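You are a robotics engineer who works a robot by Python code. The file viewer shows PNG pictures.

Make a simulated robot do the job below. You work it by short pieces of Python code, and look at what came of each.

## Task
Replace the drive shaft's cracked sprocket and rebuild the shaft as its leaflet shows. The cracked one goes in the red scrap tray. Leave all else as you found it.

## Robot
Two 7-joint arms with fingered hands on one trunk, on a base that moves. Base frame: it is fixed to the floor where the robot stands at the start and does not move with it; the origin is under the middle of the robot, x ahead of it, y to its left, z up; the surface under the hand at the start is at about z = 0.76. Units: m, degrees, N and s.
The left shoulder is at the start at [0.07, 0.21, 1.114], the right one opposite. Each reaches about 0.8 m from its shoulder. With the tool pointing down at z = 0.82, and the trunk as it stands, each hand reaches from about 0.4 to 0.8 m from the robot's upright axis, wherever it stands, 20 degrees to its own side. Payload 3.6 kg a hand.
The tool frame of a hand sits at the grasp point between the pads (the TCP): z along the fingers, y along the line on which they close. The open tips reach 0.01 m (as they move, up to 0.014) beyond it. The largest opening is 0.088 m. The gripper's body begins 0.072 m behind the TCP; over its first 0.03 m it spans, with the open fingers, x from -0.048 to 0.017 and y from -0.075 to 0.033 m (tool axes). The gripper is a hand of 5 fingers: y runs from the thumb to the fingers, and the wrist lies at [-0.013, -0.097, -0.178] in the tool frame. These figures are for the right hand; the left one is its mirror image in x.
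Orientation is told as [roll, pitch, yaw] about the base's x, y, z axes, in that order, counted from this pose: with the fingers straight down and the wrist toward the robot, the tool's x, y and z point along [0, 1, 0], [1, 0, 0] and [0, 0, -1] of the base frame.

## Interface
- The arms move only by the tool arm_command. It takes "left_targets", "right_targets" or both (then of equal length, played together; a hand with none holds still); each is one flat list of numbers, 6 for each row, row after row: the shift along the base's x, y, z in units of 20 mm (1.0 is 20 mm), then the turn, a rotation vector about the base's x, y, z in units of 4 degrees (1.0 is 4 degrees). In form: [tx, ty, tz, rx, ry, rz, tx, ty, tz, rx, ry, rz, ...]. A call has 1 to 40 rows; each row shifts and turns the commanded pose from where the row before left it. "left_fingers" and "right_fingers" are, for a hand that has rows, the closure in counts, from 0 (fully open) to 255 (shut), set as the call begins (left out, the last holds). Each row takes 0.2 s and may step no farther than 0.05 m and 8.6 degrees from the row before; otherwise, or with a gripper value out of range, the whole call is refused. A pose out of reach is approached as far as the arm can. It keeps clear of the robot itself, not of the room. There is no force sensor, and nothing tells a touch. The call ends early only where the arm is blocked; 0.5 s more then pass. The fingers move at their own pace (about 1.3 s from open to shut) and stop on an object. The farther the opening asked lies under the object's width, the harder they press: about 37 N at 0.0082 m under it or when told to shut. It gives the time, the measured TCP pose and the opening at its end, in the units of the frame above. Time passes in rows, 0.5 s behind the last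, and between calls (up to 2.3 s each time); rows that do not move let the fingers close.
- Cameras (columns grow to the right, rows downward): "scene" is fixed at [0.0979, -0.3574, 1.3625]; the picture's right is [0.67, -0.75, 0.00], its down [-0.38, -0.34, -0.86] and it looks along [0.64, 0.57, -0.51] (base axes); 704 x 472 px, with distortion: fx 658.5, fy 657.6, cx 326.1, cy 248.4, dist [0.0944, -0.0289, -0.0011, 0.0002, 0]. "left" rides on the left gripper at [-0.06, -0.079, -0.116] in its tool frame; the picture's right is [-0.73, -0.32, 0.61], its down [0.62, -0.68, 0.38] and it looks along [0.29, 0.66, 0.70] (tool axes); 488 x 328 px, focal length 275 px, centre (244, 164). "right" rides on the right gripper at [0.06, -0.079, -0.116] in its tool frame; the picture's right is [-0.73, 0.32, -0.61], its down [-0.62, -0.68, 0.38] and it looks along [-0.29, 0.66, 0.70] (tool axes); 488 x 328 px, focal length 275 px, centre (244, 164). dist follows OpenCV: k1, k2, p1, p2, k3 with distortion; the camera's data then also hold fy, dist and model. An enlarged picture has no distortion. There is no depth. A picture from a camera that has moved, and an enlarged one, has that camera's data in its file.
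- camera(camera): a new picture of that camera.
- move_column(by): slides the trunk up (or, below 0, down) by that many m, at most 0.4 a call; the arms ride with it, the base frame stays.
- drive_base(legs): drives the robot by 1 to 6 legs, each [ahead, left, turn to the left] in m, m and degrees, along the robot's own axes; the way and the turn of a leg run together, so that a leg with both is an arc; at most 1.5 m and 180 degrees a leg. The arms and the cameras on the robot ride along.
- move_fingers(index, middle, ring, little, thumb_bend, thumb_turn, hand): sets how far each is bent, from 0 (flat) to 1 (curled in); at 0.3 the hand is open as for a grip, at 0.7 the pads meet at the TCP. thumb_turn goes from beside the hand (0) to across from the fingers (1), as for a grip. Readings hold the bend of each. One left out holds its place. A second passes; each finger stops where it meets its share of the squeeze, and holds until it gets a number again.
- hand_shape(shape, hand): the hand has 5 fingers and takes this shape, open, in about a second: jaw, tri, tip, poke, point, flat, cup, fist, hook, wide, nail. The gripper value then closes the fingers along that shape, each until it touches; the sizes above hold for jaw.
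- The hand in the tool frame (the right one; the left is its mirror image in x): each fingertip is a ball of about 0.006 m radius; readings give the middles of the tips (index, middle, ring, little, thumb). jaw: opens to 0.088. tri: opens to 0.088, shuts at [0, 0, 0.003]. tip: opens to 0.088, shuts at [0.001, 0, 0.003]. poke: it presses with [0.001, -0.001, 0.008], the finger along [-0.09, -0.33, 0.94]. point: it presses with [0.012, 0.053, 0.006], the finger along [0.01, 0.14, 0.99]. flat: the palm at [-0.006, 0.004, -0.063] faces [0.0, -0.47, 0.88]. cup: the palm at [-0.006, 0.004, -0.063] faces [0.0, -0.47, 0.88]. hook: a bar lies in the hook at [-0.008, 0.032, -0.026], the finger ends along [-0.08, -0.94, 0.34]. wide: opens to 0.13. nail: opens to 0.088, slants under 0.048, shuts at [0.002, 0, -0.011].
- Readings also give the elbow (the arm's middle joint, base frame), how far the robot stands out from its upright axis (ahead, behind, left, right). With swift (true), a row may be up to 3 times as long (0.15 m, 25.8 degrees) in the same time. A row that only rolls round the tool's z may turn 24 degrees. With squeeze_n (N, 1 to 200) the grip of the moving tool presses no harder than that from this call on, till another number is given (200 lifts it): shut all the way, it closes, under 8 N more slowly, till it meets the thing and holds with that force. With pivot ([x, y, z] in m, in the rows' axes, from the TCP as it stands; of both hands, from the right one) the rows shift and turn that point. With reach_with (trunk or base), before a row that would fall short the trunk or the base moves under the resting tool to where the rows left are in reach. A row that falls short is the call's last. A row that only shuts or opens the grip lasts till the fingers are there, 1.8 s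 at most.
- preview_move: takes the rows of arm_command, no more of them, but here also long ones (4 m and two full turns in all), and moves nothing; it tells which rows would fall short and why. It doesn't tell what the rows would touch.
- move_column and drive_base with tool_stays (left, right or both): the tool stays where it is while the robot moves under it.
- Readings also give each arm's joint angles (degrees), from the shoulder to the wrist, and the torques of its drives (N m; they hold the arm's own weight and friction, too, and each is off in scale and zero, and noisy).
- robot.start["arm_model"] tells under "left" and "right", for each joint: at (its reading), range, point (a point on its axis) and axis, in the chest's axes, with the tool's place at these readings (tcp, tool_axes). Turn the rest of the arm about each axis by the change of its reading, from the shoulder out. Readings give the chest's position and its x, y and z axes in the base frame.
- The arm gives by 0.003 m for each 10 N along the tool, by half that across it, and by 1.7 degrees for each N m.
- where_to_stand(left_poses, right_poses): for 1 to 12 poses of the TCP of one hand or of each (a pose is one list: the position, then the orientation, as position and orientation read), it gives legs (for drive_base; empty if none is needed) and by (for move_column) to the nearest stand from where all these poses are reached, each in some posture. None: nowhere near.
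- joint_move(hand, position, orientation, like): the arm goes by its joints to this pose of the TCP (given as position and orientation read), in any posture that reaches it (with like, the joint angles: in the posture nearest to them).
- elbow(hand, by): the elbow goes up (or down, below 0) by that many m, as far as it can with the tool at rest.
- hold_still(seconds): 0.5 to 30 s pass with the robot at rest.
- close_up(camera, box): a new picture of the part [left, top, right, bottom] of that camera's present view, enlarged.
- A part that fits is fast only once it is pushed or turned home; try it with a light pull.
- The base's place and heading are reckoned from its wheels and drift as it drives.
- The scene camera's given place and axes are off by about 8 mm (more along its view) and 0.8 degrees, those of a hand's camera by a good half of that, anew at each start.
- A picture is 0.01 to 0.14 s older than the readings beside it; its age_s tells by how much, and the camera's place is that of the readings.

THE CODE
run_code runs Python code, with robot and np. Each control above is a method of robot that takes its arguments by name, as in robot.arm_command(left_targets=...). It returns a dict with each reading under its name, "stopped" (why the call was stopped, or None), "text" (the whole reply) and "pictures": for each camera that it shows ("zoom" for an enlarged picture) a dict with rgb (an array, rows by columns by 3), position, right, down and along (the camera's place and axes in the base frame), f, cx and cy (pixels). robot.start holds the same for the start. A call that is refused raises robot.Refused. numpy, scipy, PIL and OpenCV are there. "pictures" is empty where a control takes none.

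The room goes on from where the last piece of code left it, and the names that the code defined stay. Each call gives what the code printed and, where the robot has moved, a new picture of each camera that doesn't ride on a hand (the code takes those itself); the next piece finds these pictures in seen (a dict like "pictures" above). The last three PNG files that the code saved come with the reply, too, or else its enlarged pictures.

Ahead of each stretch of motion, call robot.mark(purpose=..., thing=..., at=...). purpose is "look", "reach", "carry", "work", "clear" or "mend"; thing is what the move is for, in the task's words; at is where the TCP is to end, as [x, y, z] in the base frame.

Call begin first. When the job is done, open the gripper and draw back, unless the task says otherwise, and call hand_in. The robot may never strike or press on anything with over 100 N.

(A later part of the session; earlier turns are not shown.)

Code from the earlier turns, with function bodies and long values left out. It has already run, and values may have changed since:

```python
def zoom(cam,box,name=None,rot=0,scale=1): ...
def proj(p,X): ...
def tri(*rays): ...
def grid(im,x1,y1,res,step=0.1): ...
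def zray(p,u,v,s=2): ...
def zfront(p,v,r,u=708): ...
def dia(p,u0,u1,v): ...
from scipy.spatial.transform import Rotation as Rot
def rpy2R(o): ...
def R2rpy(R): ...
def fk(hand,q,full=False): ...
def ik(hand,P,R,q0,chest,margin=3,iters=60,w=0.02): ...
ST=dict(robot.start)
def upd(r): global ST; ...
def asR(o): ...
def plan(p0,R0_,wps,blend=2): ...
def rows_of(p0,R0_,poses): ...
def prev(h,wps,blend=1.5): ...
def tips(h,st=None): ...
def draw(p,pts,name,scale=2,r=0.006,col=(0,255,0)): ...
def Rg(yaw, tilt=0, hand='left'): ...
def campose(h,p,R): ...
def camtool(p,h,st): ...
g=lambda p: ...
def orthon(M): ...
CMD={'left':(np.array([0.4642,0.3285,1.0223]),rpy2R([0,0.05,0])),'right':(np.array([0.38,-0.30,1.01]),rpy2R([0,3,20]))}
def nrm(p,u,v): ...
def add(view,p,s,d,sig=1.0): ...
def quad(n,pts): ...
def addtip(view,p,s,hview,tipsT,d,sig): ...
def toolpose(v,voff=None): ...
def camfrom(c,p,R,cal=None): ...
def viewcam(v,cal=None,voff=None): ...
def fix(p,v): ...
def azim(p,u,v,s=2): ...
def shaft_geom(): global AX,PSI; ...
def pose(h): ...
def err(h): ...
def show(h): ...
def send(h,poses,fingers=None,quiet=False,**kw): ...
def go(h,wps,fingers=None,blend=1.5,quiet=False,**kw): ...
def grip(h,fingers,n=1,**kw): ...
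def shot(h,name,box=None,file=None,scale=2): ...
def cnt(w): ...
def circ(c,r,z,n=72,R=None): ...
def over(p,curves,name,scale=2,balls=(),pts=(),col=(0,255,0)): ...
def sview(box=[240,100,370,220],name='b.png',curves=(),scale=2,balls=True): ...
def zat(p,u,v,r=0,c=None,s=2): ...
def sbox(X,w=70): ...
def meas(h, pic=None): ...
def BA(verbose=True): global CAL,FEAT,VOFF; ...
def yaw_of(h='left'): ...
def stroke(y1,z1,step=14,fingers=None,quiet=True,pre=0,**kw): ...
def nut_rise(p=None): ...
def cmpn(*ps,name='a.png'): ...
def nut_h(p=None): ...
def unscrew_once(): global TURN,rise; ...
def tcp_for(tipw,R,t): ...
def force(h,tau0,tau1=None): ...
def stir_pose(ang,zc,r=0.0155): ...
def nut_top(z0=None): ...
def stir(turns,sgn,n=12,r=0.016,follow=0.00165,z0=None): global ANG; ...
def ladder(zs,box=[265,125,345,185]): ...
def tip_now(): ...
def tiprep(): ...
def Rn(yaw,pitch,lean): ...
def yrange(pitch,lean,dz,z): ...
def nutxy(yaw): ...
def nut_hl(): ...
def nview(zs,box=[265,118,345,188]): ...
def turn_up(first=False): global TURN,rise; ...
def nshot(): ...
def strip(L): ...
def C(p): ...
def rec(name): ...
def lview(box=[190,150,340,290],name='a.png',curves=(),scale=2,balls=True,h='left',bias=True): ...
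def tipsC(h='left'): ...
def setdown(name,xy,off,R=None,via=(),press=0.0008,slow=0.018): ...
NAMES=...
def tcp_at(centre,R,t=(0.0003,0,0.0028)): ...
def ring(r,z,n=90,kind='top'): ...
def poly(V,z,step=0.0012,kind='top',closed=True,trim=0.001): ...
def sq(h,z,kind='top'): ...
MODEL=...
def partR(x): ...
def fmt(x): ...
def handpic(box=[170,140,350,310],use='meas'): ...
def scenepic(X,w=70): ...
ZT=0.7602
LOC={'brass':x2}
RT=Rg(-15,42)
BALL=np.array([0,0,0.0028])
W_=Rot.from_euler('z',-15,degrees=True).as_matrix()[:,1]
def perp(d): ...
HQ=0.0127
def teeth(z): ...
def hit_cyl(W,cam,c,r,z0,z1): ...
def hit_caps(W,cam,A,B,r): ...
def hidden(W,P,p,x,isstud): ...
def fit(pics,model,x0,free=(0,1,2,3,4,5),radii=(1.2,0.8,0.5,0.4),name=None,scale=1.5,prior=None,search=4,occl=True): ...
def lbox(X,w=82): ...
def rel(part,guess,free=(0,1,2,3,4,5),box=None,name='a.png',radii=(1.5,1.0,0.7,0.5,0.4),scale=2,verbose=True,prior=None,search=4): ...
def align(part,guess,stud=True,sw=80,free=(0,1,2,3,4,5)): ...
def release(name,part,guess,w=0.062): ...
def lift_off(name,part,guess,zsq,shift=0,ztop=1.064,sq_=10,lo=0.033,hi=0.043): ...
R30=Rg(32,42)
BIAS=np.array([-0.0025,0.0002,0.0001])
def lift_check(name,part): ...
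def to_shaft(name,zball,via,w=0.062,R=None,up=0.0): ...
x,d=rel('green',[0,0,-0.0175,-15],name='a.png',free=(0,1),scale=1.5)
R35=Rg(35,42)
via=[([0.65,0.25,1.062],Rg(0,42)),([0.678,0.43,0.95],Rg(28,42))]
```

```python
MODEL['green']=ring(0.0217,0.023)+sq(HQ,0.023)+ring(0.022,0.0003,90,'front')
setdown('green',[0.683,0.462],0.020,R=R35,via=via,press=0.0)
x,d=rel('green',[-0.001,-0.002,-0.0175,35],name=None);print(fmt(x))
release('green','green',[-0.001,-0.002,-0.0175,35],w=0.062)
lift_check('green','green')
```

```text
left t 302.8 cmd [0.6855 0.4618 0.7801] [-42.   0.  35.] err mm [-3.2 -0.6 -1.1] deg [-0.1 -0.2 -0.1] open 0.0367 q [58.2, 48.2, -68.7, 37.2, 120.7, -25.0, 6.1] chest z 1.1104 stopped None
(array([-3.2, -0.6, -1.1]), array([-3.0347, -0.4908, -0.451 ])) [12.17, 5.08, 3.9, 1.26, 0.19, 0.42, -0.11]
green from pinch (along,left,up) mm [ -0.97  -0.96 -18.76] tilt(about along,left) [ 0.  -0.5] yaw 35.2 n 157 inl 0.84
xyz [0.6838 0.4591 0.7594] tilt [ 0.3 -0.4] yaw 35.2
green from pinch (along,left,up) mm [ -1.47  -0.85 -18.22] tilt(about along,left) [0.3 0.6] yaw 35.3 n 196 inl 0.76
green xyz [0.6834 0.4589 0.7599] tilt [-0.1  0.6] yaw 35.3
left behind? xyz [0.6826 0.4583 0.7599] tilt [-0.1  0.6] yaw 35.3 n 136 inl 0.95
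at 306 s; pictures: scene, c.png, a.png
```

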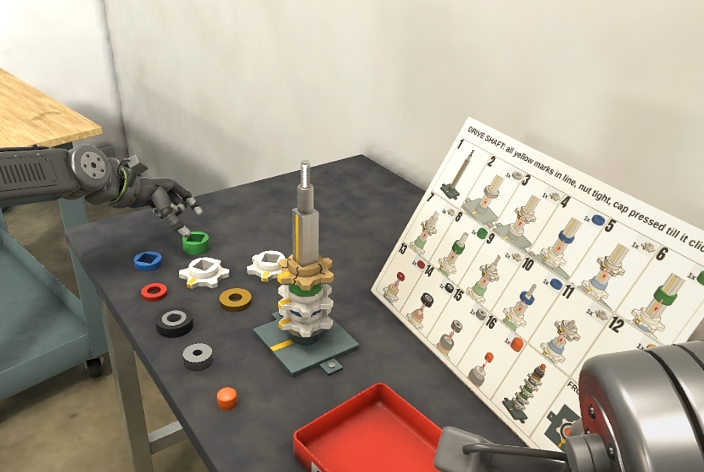

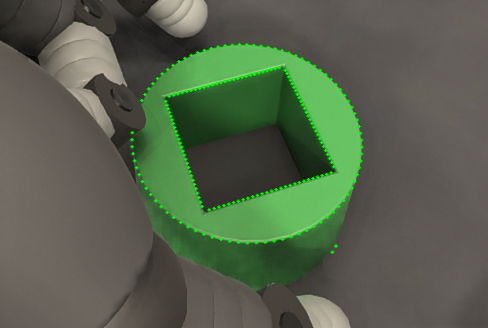

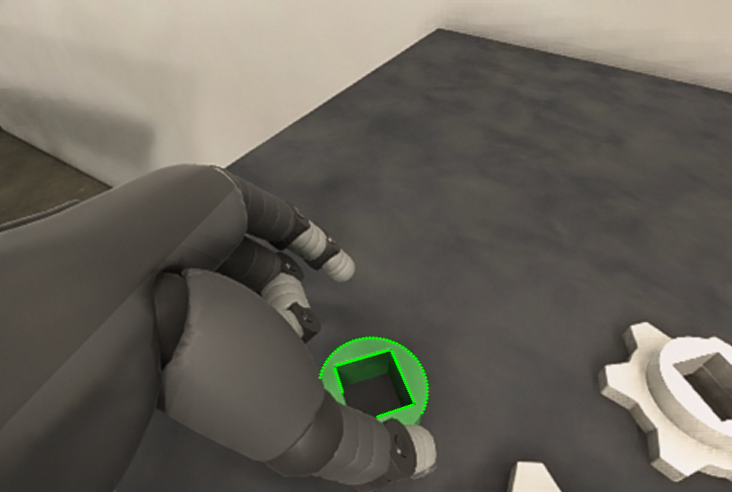

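```python
to_shaft('s7',0.8937,[([0.675,0.40,0.96],Rg(22,42)),([0.645,0.23,1.06],Rg(-8,42))])
x,d=rel('spr',[0,0,-0.0167,-15],name='a.png',free=(0,1,2,5),scale=1.5);print(meas('left')[2:])
a=sview([245,175,365,305],scale=1.6)
```

```text
left t 310.3 cmd [0.634  0.1515 0.8957] [-42.   0. -15.] err mm [-3.4 -0.7  0.9] deg [-0.1 -0.3 -0.1] open 0.0653 q [71.8, 45.1, -76.6, 73.5, 113.3, -42.5, 9.8] chest z 1.1107 stopped None
spr from pinch (along,left,up) mm [ -1.64   1.44 -16.34] tilt(about along,left) [0. 0.] yaw -15.7 n 81 inl 0.80
(array([-3.3704, -0.7421,  0.9192]), array([-2.4516, -0.2936,  0.609 ]))
at 310 s; pictures: scene, a.png, b.png
```

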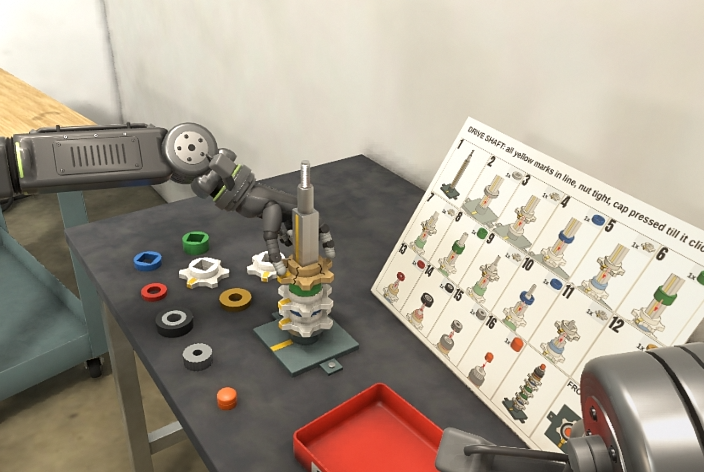

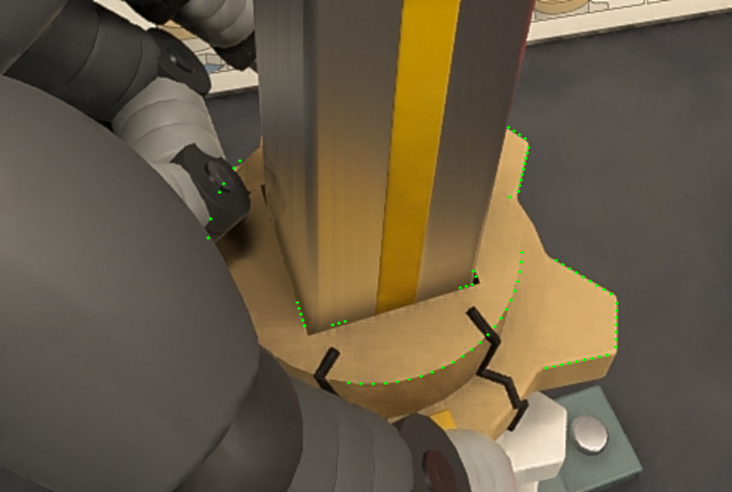

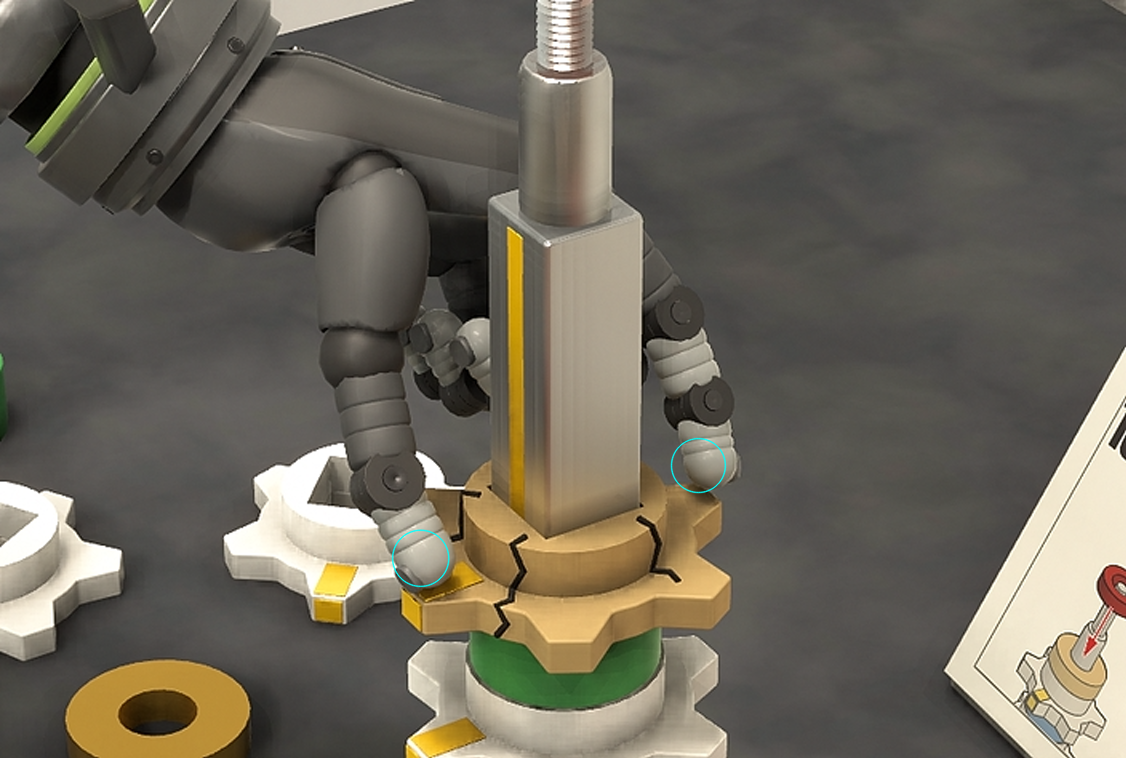

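```python
r=lift_off('s7','spr',[-0.0015,0,-0.0167,-15],0.992,shift=0.0011,ztop=1.066)
via=[([0.555,0.03,1.06],None),([0.528,-0.075,0.95],None)]
SPR=np.array([0.4905,-0.2269]);RS=Rg(-25.4,40)
prev('left',via+[(C([0.525,-0.086,0.783]),None),([0.525,-0.086,0.85],None),([*SPR,0.85],RS),([*SPR,0.778],RS)])
rp=fix(robot.camera(camera='right')['pictures']['right'],'R1')
tr=np.array([[0.4705,0.0197,0.7956],[0.605,0,0.7956],[0.5804,-0.1516,0.7956],[0.4406,-0.1368,0.7956],[0.4705,0.0197,0.7956]])
over(rp,[tr,circ([0.525,-0.087],0.04,0.763),circ(SPR,0.023,0.7802)],'b.png',2)
```

```text
left t 312.4 cmd [0.6343 0.1526 0.8957] [-42.   0. -15.] err mm [-2.5 -0.8 -0.3] deg [ 0.  -0.2  0. ] open 0.0392 q [71.8, 45.2, -76.5, 73.4, 113.4, -42.6, 9.6] chest z 1.1107 stopped None
left t 316.6 cmd [0.6343 0.1526 1.066 ] [-42.   0. -15.] err mm [-1.8  0.5 -0.5] deg [ 0.  -0.2  0. ] open 0.039 q [91.4, 45.5, -76.4, 73.9, 113.9, -57.1, 22.7] chest z 1.1086 stopped None
spr from pinch (along,left,up) mm [ -3.72  -0.62 -15.39] tilt(about along,left) [0.2 1.8] yaw -13.7 n 220 inl 0.77
21 rows: every row is in reach
left fingertips at the last pose, as now bent (base frame): [[0.508, -0.238, 0.775], [0.502, -0.193, 0.811], [0.506, -0.179, 0.807], [0.511, -0.169, 0.803], [0.461, -0.216, 0.777]]
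at 317 s; pictures: scene, a.png, b.png
```

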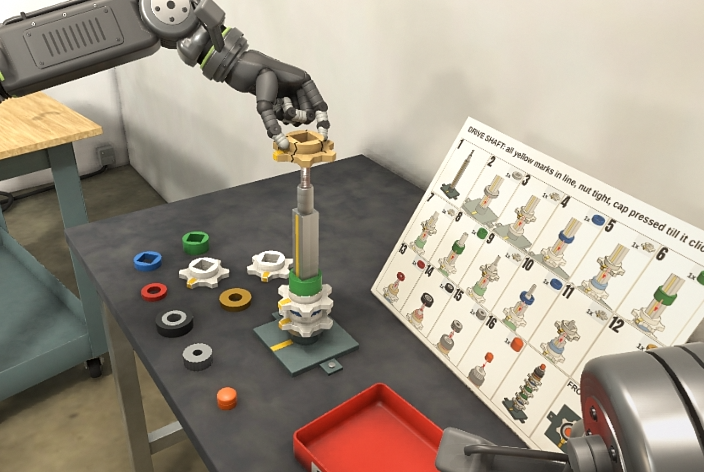

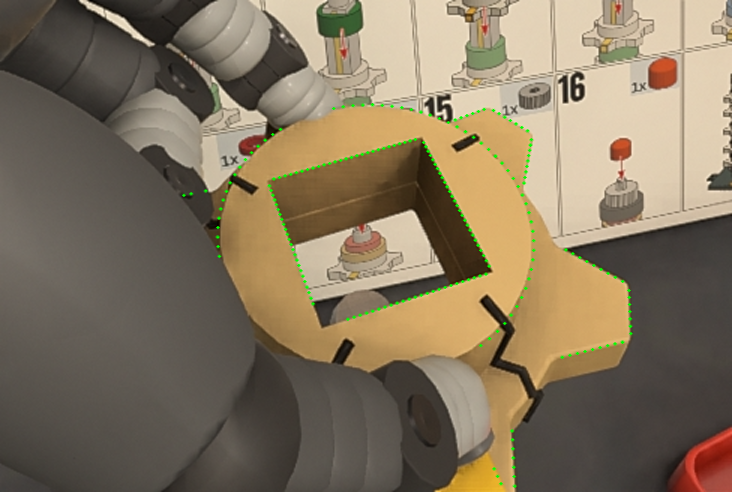

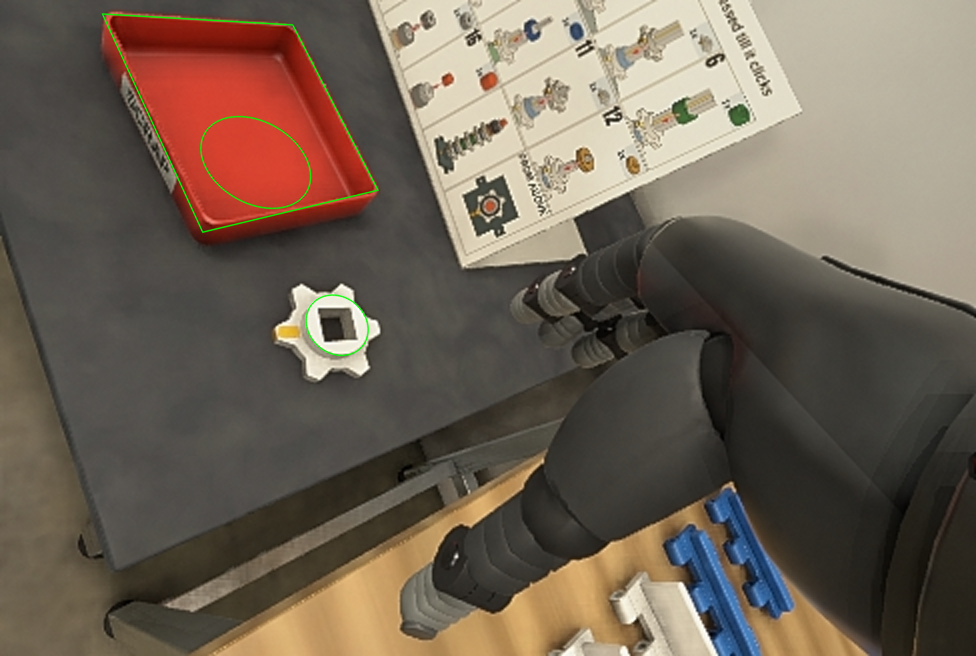

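```python
robot.mark(purpose='carry',thing='cracked sprocket',at=[0.531,-0.081,0.781])
T=[0.531,-0.081]
go('left',via+[(C([*T,0.85]),None),(C([*T,0.80]),None,0.025),(C([*T,0.7825]),None,0.008)])
print(meas('left')[2:],ST['left_joint torques'])
x,d=rel('spr',[-0.0035,0,-0.0155,-14],name='a.png',scale=1.2);print(fmt(x))
rz=zoom('right',[40,0,210,125],'b.png',0,2.2)
a=sview([270,330,480,472],name='c.png',scale=1.5,balls=False)
```

```text
left t 320.2 cmd [ 0.5335 -0.0812  0.7824] [-42.   0. -15.] err mm [-2.6 -2.   0.9] deg [-0.3  0.1  0.1] open 0.0382 q [67.0, 25.1, -95.5, 88.7, 46.1, -23.1, 84.0] chest z 1.1096 stopped None
(array([-2.6, -2. ,  0.9]), array([-3.0543, -0.3952,  0.0481])) [11.71, 0.57, 5.16, 2.02, -0.13, 0.27, -0.16]
spr from pinch (along,left,up) mm [ -2.55  -0.44 -16.3 ] tilt(about along,left) [ 0.2 -0. ] yaw -15.6 n 212 inl 0.87
xyz [ 0.5279 -0.0826  0.7641] tilt [ 0.2 -0.1] yaw -15.6
at 320 s; pictures: scene, a.png, b.png, c.png
```

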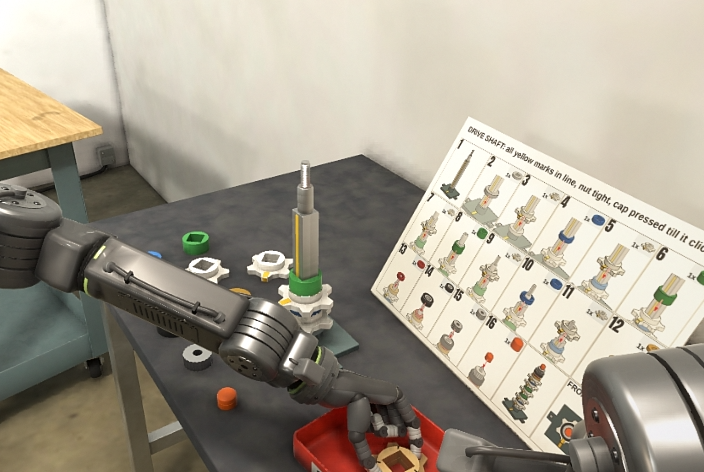

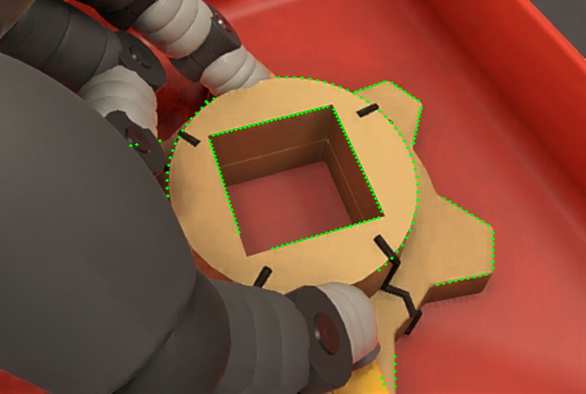

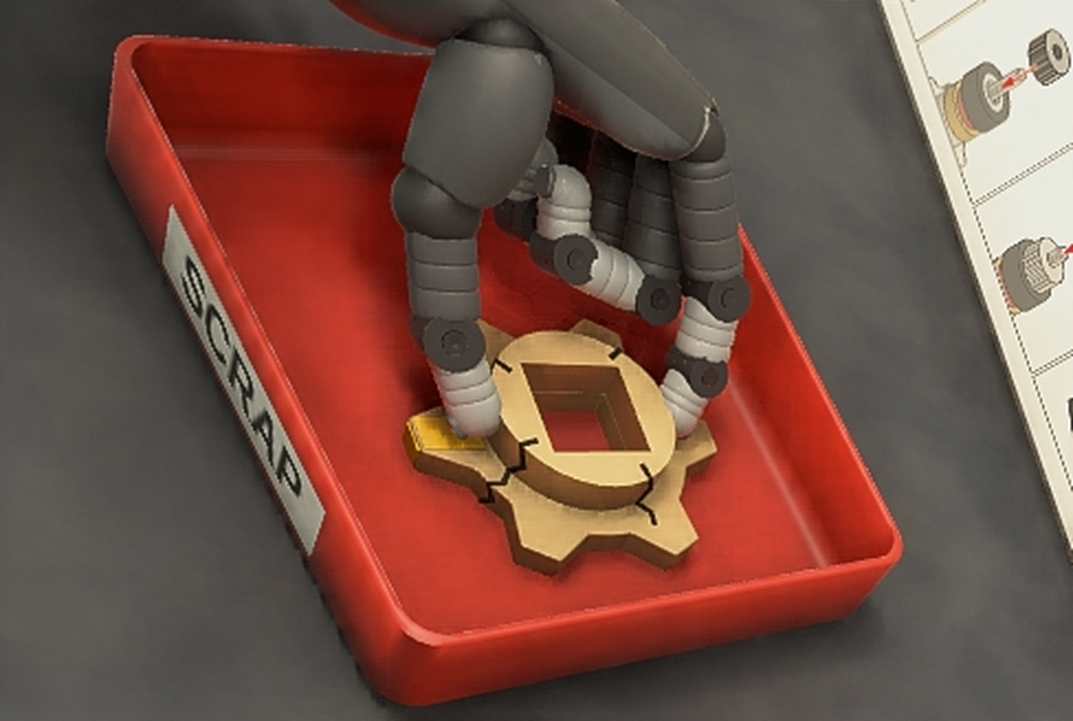

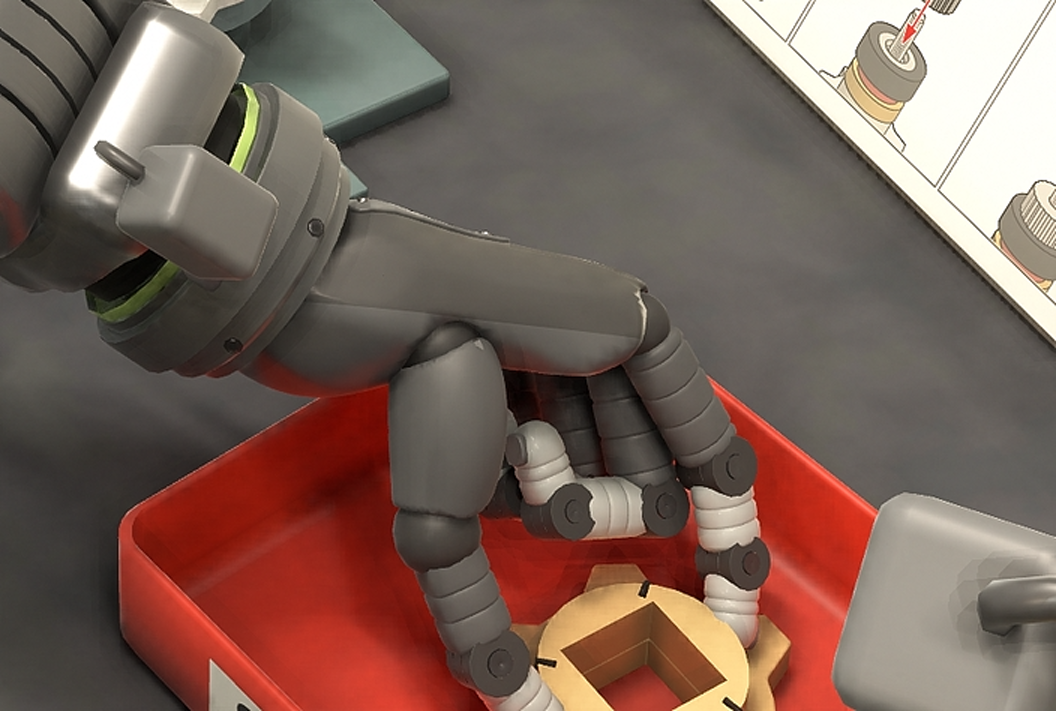

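```python
p,R=pose('left')
go('left',[(p+[0,0,-0.0007],None,0.003)],blend=0.3,quiet=True)
release('s7','spr',[-0.0025,0,-0.0163,-15.5],w=0.060)
gp=tcp_at([*SPR,ZT+0.0168],RS,BALL)
robot.mark(purpose='reach',thing='new sprocket',at=list(gp.round(3)))
p,R=pose('left')
go('left',[(p+[0,0,0.058],None,0.025),(C([gp[0],gp[1],0.84]),RS,0.035),(C([gp[0],gp[1],0.80]),RS,0.02)])
x,d=rel('spr',[0,0,ZT-(0.80-0.0021),-25.4],name='a.png',scale=1.5,free=(0,1,2,5));print(fmt(x),meas('left')[2:])
rz=zoom('right',[40,20,280,210],'b.png',0,2.2)
```

```text
spr from pinch (along,left,up) mm [ -0.46  -1.65 -14.55] tilt(about along,left) [0.1 0. ] yaw -15.8 n 257 inl 0.83
s7 xyz [ 0.5296 -0.0843  0.7652] tilt [ 0.1 -0. ] yaw -15.8
left t 326.3 cmd [ 0.4938 -0.2255  0.7999] [-40.    0.  -25.4] err mm [-2.3  0.3  0.5] deg [ 0.   0.1 -0.1] open 0.0643 q [72.2, 2.4, -100.1, 75.1, 55.5, -24.8, 78.5] chest z 1.1077 stopped None
spr from pinch (along,left,up) mm [ -0.88  -0.44 -35.54] tilt(about along,left) [0. 0.] yaw -25.4 n 230 inl 0.81
xyz [ 0.4895 -0.2269  0.7623] tilt [0. 0.] yaw -25.4 (array([-2.272 ,  0.2742,  0.5   ]), array([-0.9975, -0.2813, -0.629 ]))
at 326 s; pictures: scene, c.png, a.png, b.png
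```

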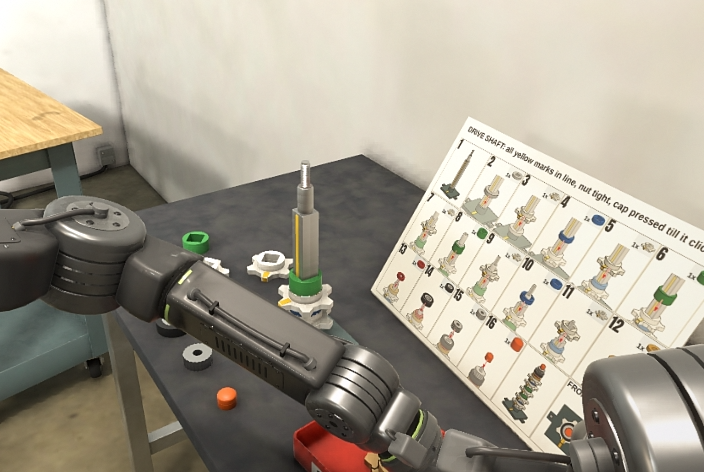

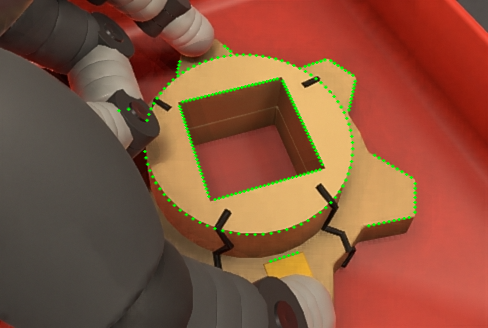

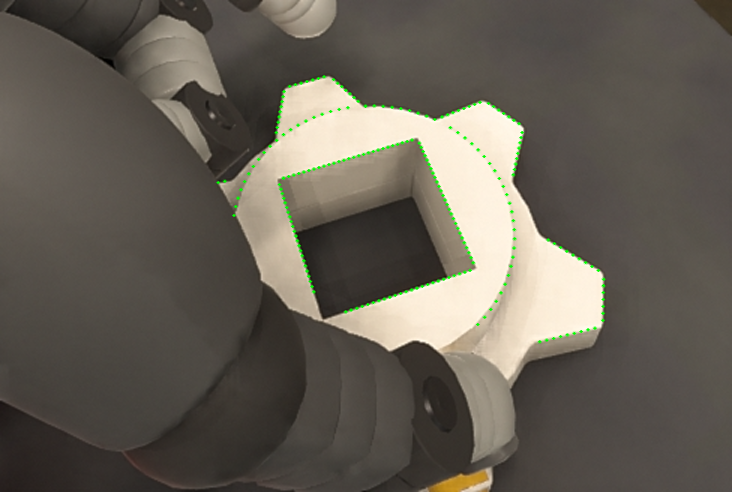

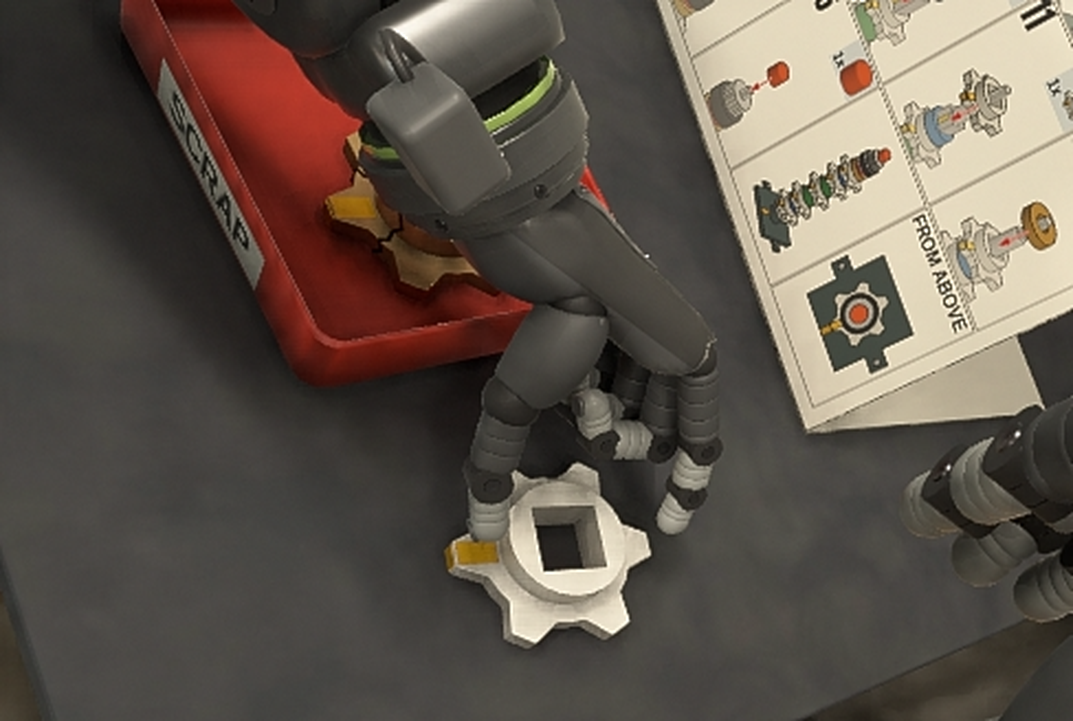

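```python
p,R=pose('left');E=Rot.from_euler('z',-25.4,degrees=True).as_matrix()
go('left',[(p+E@[0.0003,-0.0004,-0.0187],None,0.008)],blend=0.8)
x,d=rel('spr',[0,0,-0.0168,-25.4],name='a.png',scale=1.5);print(fmt(x),meas('left')[2:],ST['left_joint torques'])
rz=zoom('right',[100,110,230,200],'b.png',0,2.2)
```

```text
left t 327.5 cmd [ 0.4939 -0.226   0.7812] [-40.   -0.  -25.4] err mm [-1.8 -0.9 -0.4] deg [ 0.   0.1 -0.2] open 0.0643 q [70.3, 1.4, -101.0, 72.2, 55.3, -22.8, 77.2] chest z 1.1076 stopped None
spr from pinch (along,left,up) mm [ -1.91   0.85 -16.97] tilt(about along,left) [0.1 0.1] yaw -25.3 n 234 inl 0.79
xyz [ 0.4892 -0.2258  0.7622] tilt [0.2 0. ] yaw -25.3 (array([-1.7714, -0.9358, -0.4   ]), array([-1.8823, -0.118 ,  0.2442])) [13.16, -1.54, 5.95, 2.14, -0.16, 0.5, -0.05]
at 328 s; pictures: scene, a.png, b.png
```

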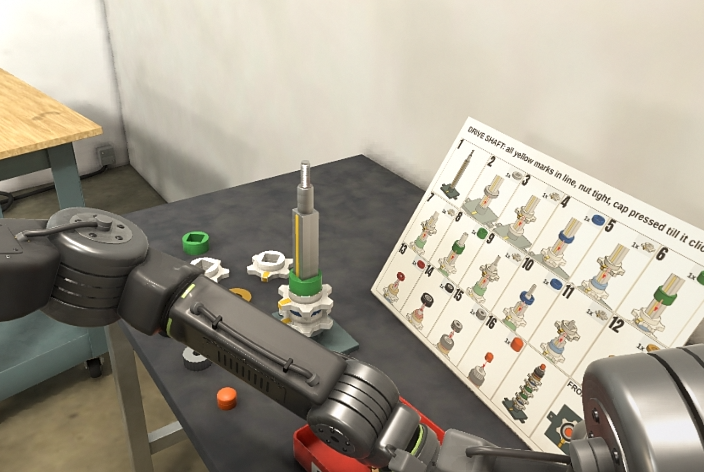

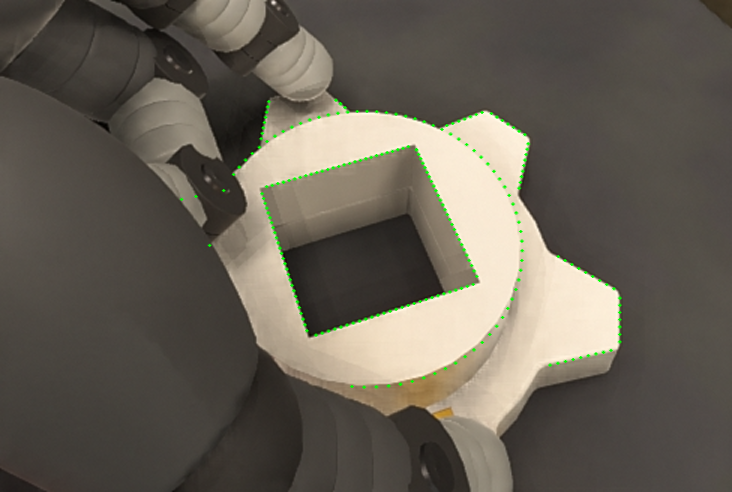

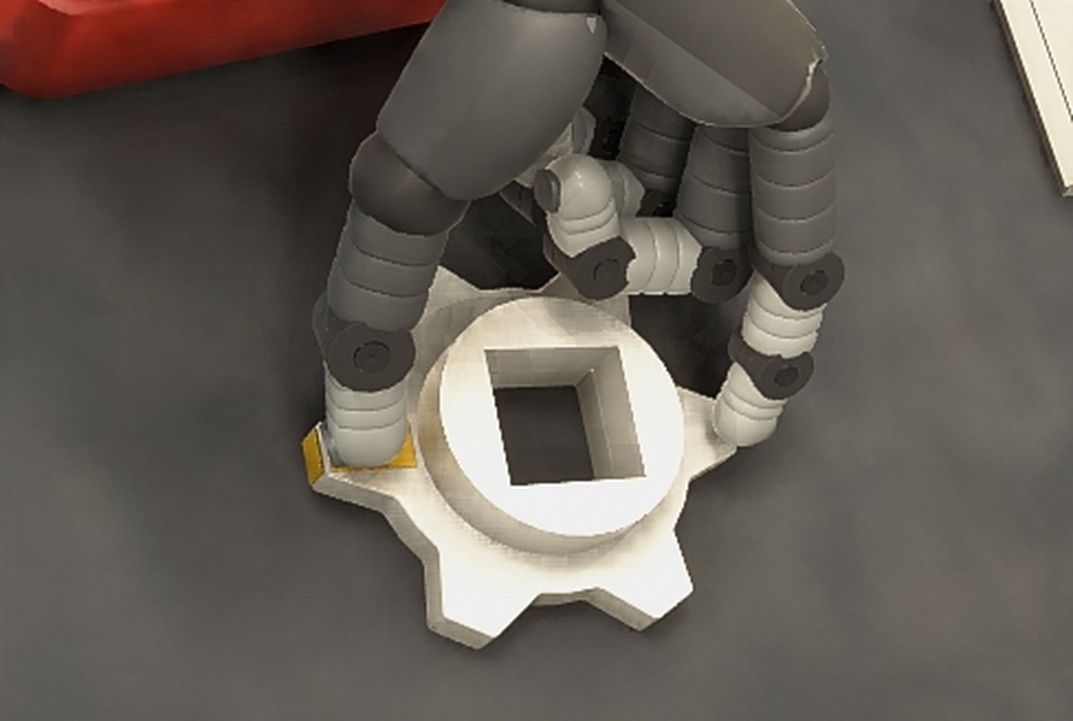

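```python
p,R=pose('left');p=p+E@[0,0.0006,0]
send('left',[(p,R)]*7,fingers=255,squeeze_n=10)
assert 0.034<ST['left_opening']<0.043
x,d=rel('spr',[-0.002,0,-0.0168,-25.4],name=None)
def inhand(x):
    P=CMD['left'][0]+BIAS;R=CMD['left'][1];return R.T@(x[:3]-P),R.T@partR(x)
def hand_for(ih,pos,yaw,keep=None):
    """commanded pose that puts the held part level at pos with this yaw"""
    t,Q=ih;R=Rot.from_euler('z',yaw,degrees=True).as_matrix()@Q.T if keep is None else keep
    return np.array(pos)-R@t-BIAS,R
PSI=-15.2
ih=inhand(x);P1,R1_=hand_for(ih,[*AX,1.049],PSI);print(P1,R2rpy(R1_))
robot.mark(purpose='carry',thing='new sprocket',at=[0.633,0.152,0.896])
go('left',[(p+[0,0,0.06],None,0.025),([0.51,-0.14,0.96],None),([0.555,-0.01,1.072],R1_),(P1+[0,0,0.003],None),(P1,None,0.01)])
xt,dl=align('spr',[-0.002,0,-0.0165,-15],stud=False)
```

```text
left t 330.6 cmd [ 0.4941 -0.2254  0.7812] [-40.   -0.  -25.4] err mm [-2.  -1.2 -0.6] deg [ 0.1  0.  -0.1] open 0.0399 q [70.3, 1.4, -100.9, 72.3, 55.2, -22.9, 77.3] chest z 1.1076 stopped None
spr from pinch (along,left,up) mm [  0.44   1.29 -16.47] tilt(about along,left) [ 0.1 -0.2] yaw -24.0 n 209 inl 0.83
[0.6334 0.1508 1.0675] [-40.1123   0.1758 -16.555 ]
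left t 334.5 cmd [0.6334 0.1508 1.0675] [-40.1   0.2 -16.6] err mm [-2.1 -0.5 -1.3] deg [-0.2  0.3 -0. ] open 0.0394 q [91.6, 44.3, -76.3, 72.4, 113.7, -59.0, 21.0] chest z 1.1126 stopped None
spr from pinch (along,left,up) mm [ -0.01   2.24 -16.99] tilt(about along,left) [-1.8  1.1] yaw -10.5 n 209 inl 0.85
 scene says [ 1.3  -1.43 -0.07] yaw -9.6 n 264 inl 0.75
 hand off [ 1.27 -1.4  -0.07] resid 0.7 PART FROM AXIS mm [ 1.16 -0.35] z 1.0484 readings [ 1.4  0.1 -0.7]
at 335 s; pictures: scene, a.png
```

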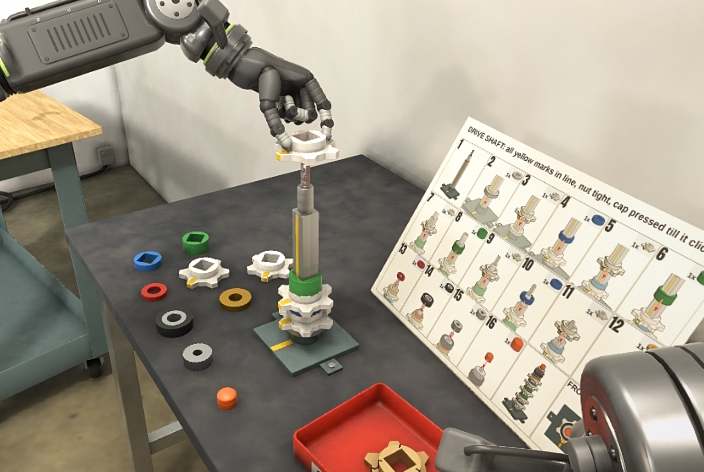

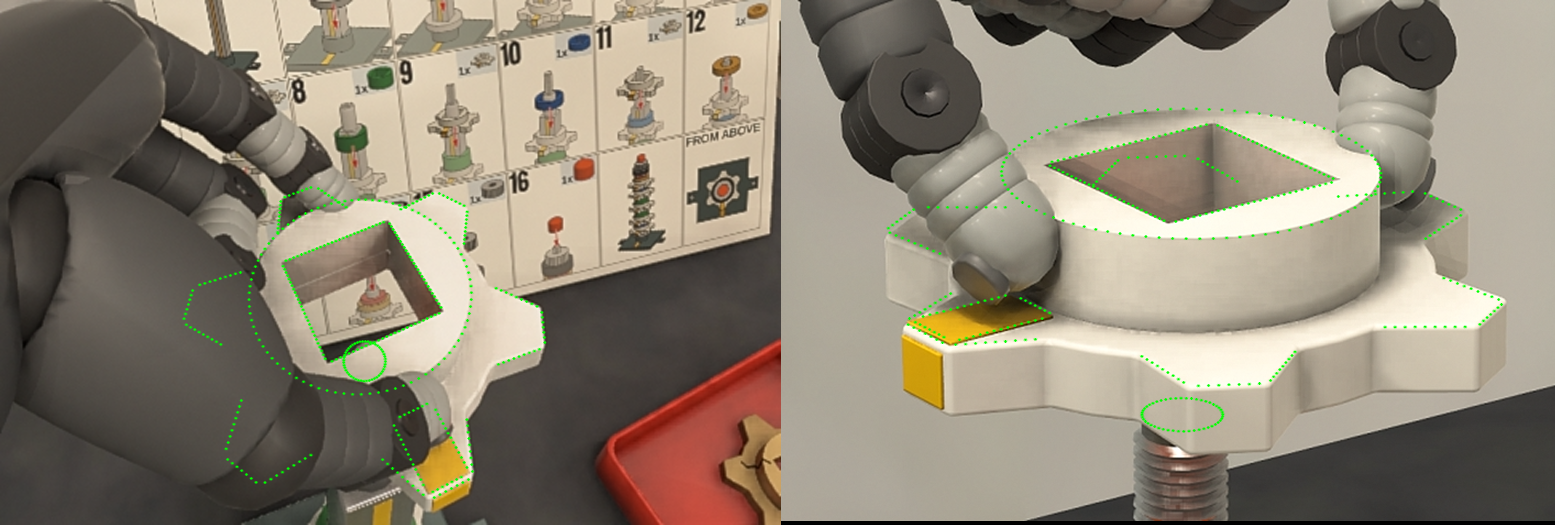

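```python
PSI=-15.4
def correct(xt,dl,z,yaw=None,level=True):
    """commanded pose that brings the part (measured at xt, hand off by dl) onto the axis at height z"""
    P=CMD['left'][0]+BIAS+dl;R=CMD['left'][1];Q=partR(xt)
    goal=Rot.from_euler('z',np.degrees(xt[5]) if yaw is None else yaw,degrees=True).as_matrix()
    D=goal@Q.T if level else Rot.from_euler('z',(0 if yaw is None else yaw-np.degrees(xt[5])),degrees=True).as_matrix()
    return np.r_[AX,z]+D@(P-xt[:3])-BIAS-dl,D@R
def guess_from(x):
    mid=CMD['left'][0]+BIAS+CMD['left'][1]@BALL;return list(x[:3]-mid)
def cur_guess(ih):
    t,Q=ih;R=CMD['left'][1];M=R@Q;yaw=np.degrees(np.arctan2(M[1,0],M[0,0]));tl=np.degrees(Rot.from_matrix(M@Rot.from_euler('z',-yaw,degrees=True).as_matrix()).as_rotvec())
    return list(R@(t-BALL))+[tl[0],tl[1],yaw]
def ih_of(xt,dl):
    x=xt.copy();x[:3]-=dl;return inhand(x)
ih=ih_of(xt,dl)
P2,R2=correct(xt,dl,0.9765,PSI);print(P2,R2rpy(R2))
go('left',[(np.r_[P2[:2],P2[2]+0.055],R2,0.01,3),(P2+[0,0,0.035],None,0.012),(P2,None,0.008)],blend=1)
xt,dl=align('spr',cur_guess(ih))
```

```text
[0.6316 0.1507 0.9956] [-38.3205  -0.9561 -21.4356]
left t 336.8 cmd [0.6316 0.1507 0.9956] [-38.3  -1.  -21.4] err mm [-1.6  1.4 -0.2] deg [0. 0. 0.] open 0.0392 q [83.9, 44.6, -76.7, 72.6, 114.9, -54.9, 10.2] chest z 1.1116 stopped None
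spr from pinch (along,left,up) mm [  0.67   2.39 -17.52] tilt(about along,left) [-0.6  0.8] yaw -14.6 n 170 inl 0.82
 stud says hand off [1.69 0.88 0.73] n 48 inl 1.00
 scene says [ 0.79 -0.41  0.56] yaw -13.3 n 221 inl 0.76
 hand off [ 2.05  0.53 -0.01] resid 1.0 PART FROM AXIS mm [0.97 1.46] z 0.9760 readings [1.2 1.2 0.5]
at 337 s; pictures: scene, c.png, a.png
```

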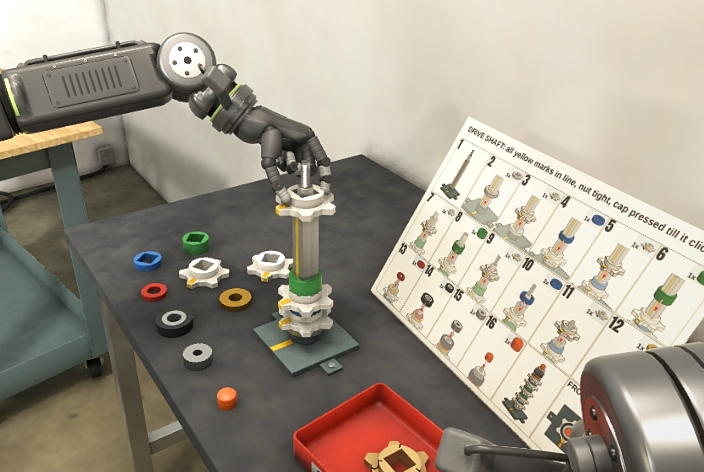

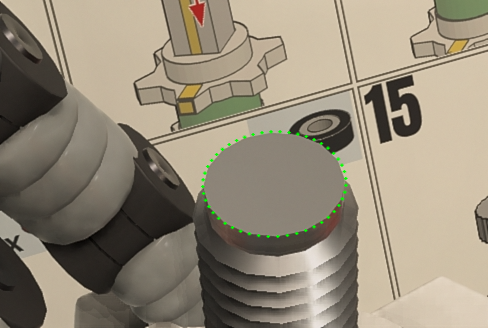

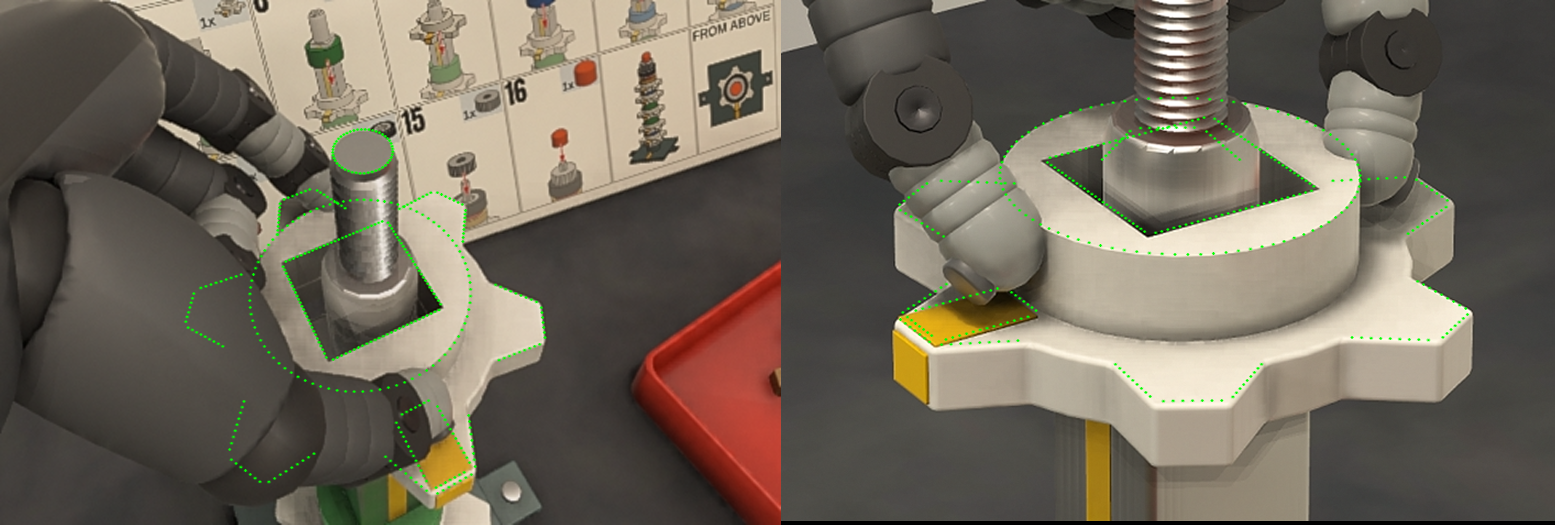

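```python
ih=ih_of(xt,dl);xt[5]=np.radians(-14.1)
P3,R3=correct(xt,dl,0.974,PSI);print(P3,R2rpy(R3));tau0=ST['left_joint torques']
p,R=pose('left')
go('left',[(P3+[0,0,0.0015],R3,0.002,1),(P3+[0,0,-0.008],None,0.003)],blend=0.8);print(force('left',tau0))
xt,dl=align('spr',cur_guess(ih))
```

```text
[0.6303 0.1492 0.9936] [-37.6776  -1.7803 -22.7509]
left t 338.3 cmd [0.6303 0.1492 0.9856] [-37.7  -1.8 -22.8] err mm [-1.9 -0.1  0.1] deg [ 0.1 -0.   0.2] open 0.0392 q [82.5, 44.6, -76.2, 73.1, 114.7, -54.0, 8.3] chest z 1.1116 stopped None
[-0.7  1.4  0.5]
spr from pinch (along,left,up) mm [  0.89   2.82 -17.32] tilt(about along,left) [ 0.7 -0.1] yaw -15.8 n 166 inl 0.85
 stud says hand off [1.27 0.19 0.99] n 46 inl 0.98
 scene says [ 0.92 -0.56  0.54] yaw -14.5 n 217 inl 0.75
 hand off [ 1.61 -0.12  0.38] resid 0.8 PART FROM AXIS mm [-0.38 -0.42] z 0.9665 readings [ 0.5 -0.2  0.5]
at 338 s; pictures: scene, c.png, a.png
```

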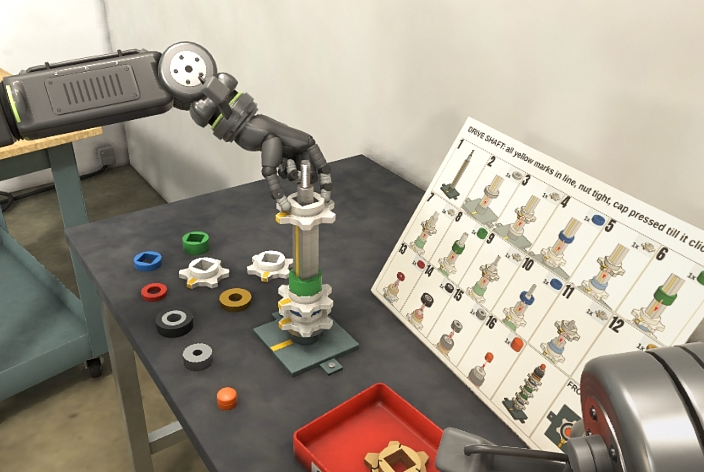

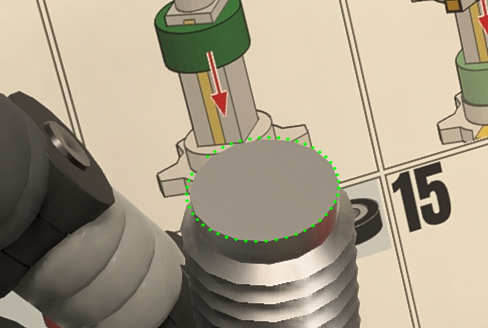

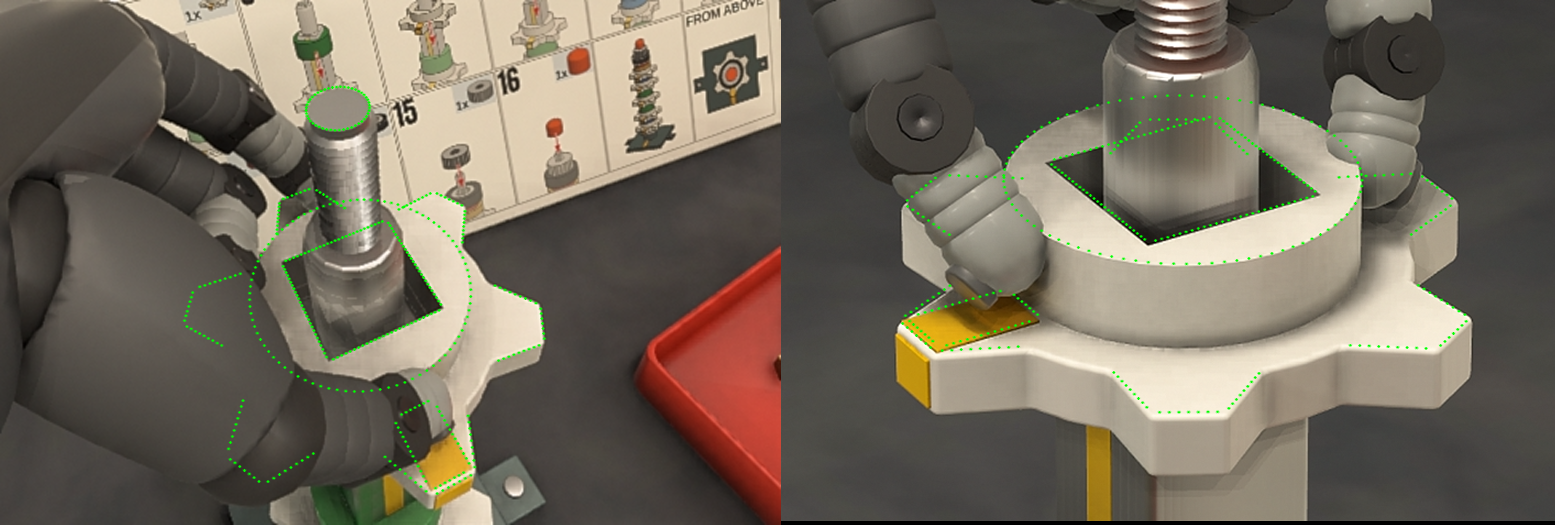

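```python
p,R=pose('left');p=p+[0.0004,0.0005,0];dz=0.8769-xt[2];ih=ih_of(xt,dl)
go('left',[(p+[0,0,-0.02],None,0.006),(p+[0,0,dz+0.008],None,0.012),(p+[0,0,dz],None,0.004)],blend=1);print(force('left',tau0))
def seat(part,zexp):
    s=scenepic([*AX,zexp+0.008],80)
    x,i=fit([s],MODEL[part],[*AX,zexp,0,0,np.radians(PSI)],free=(0,1,2,5) if part in('spr','blue','green') else (0,1,2),radii=(1,0.7,0.5,0.4),search=0,prior=[2e-4,2e-4,1e-2,1,1,0.1],name='b.png',scale=1.5)
    print('seat: height over expected %.2f mm'%((x[2]-zexp)*1000),fmt(x),i);return x
x=seat('spr',0.8769)
x,d=rel('spr',cur_guess(ih),name='a.png',scale=1.3,free=(0,1,2,5))
```

```text
left t 340.9 cmd [0.6307 0.1497 0.896 ] [-37.7  -1.8 -22.8] err mm [-2.5  0.5  0.8] deg [ 0.1 -0.   0.2] open 0.0395 q [74.1, 43.5, -77.9, 70.6, 116.4, -47.1, 0.0] chest z 1.108 stopped None
[-1.   1.5 -0.9]
seat: height over expected -0.16 mm xyz [0.631  0.1505 0.8767] tilt [0. 0.] yaw -15.4 n 148 inl 0.75
spr from pinch (along,left,up) mm [  0.95   2.47 -16.53] tilt(about along,left) [ 0.7 -0.1] yaw -16.9 n 90 inl 0.76
at 341 s; pictures: scene, b.png, a.png
```

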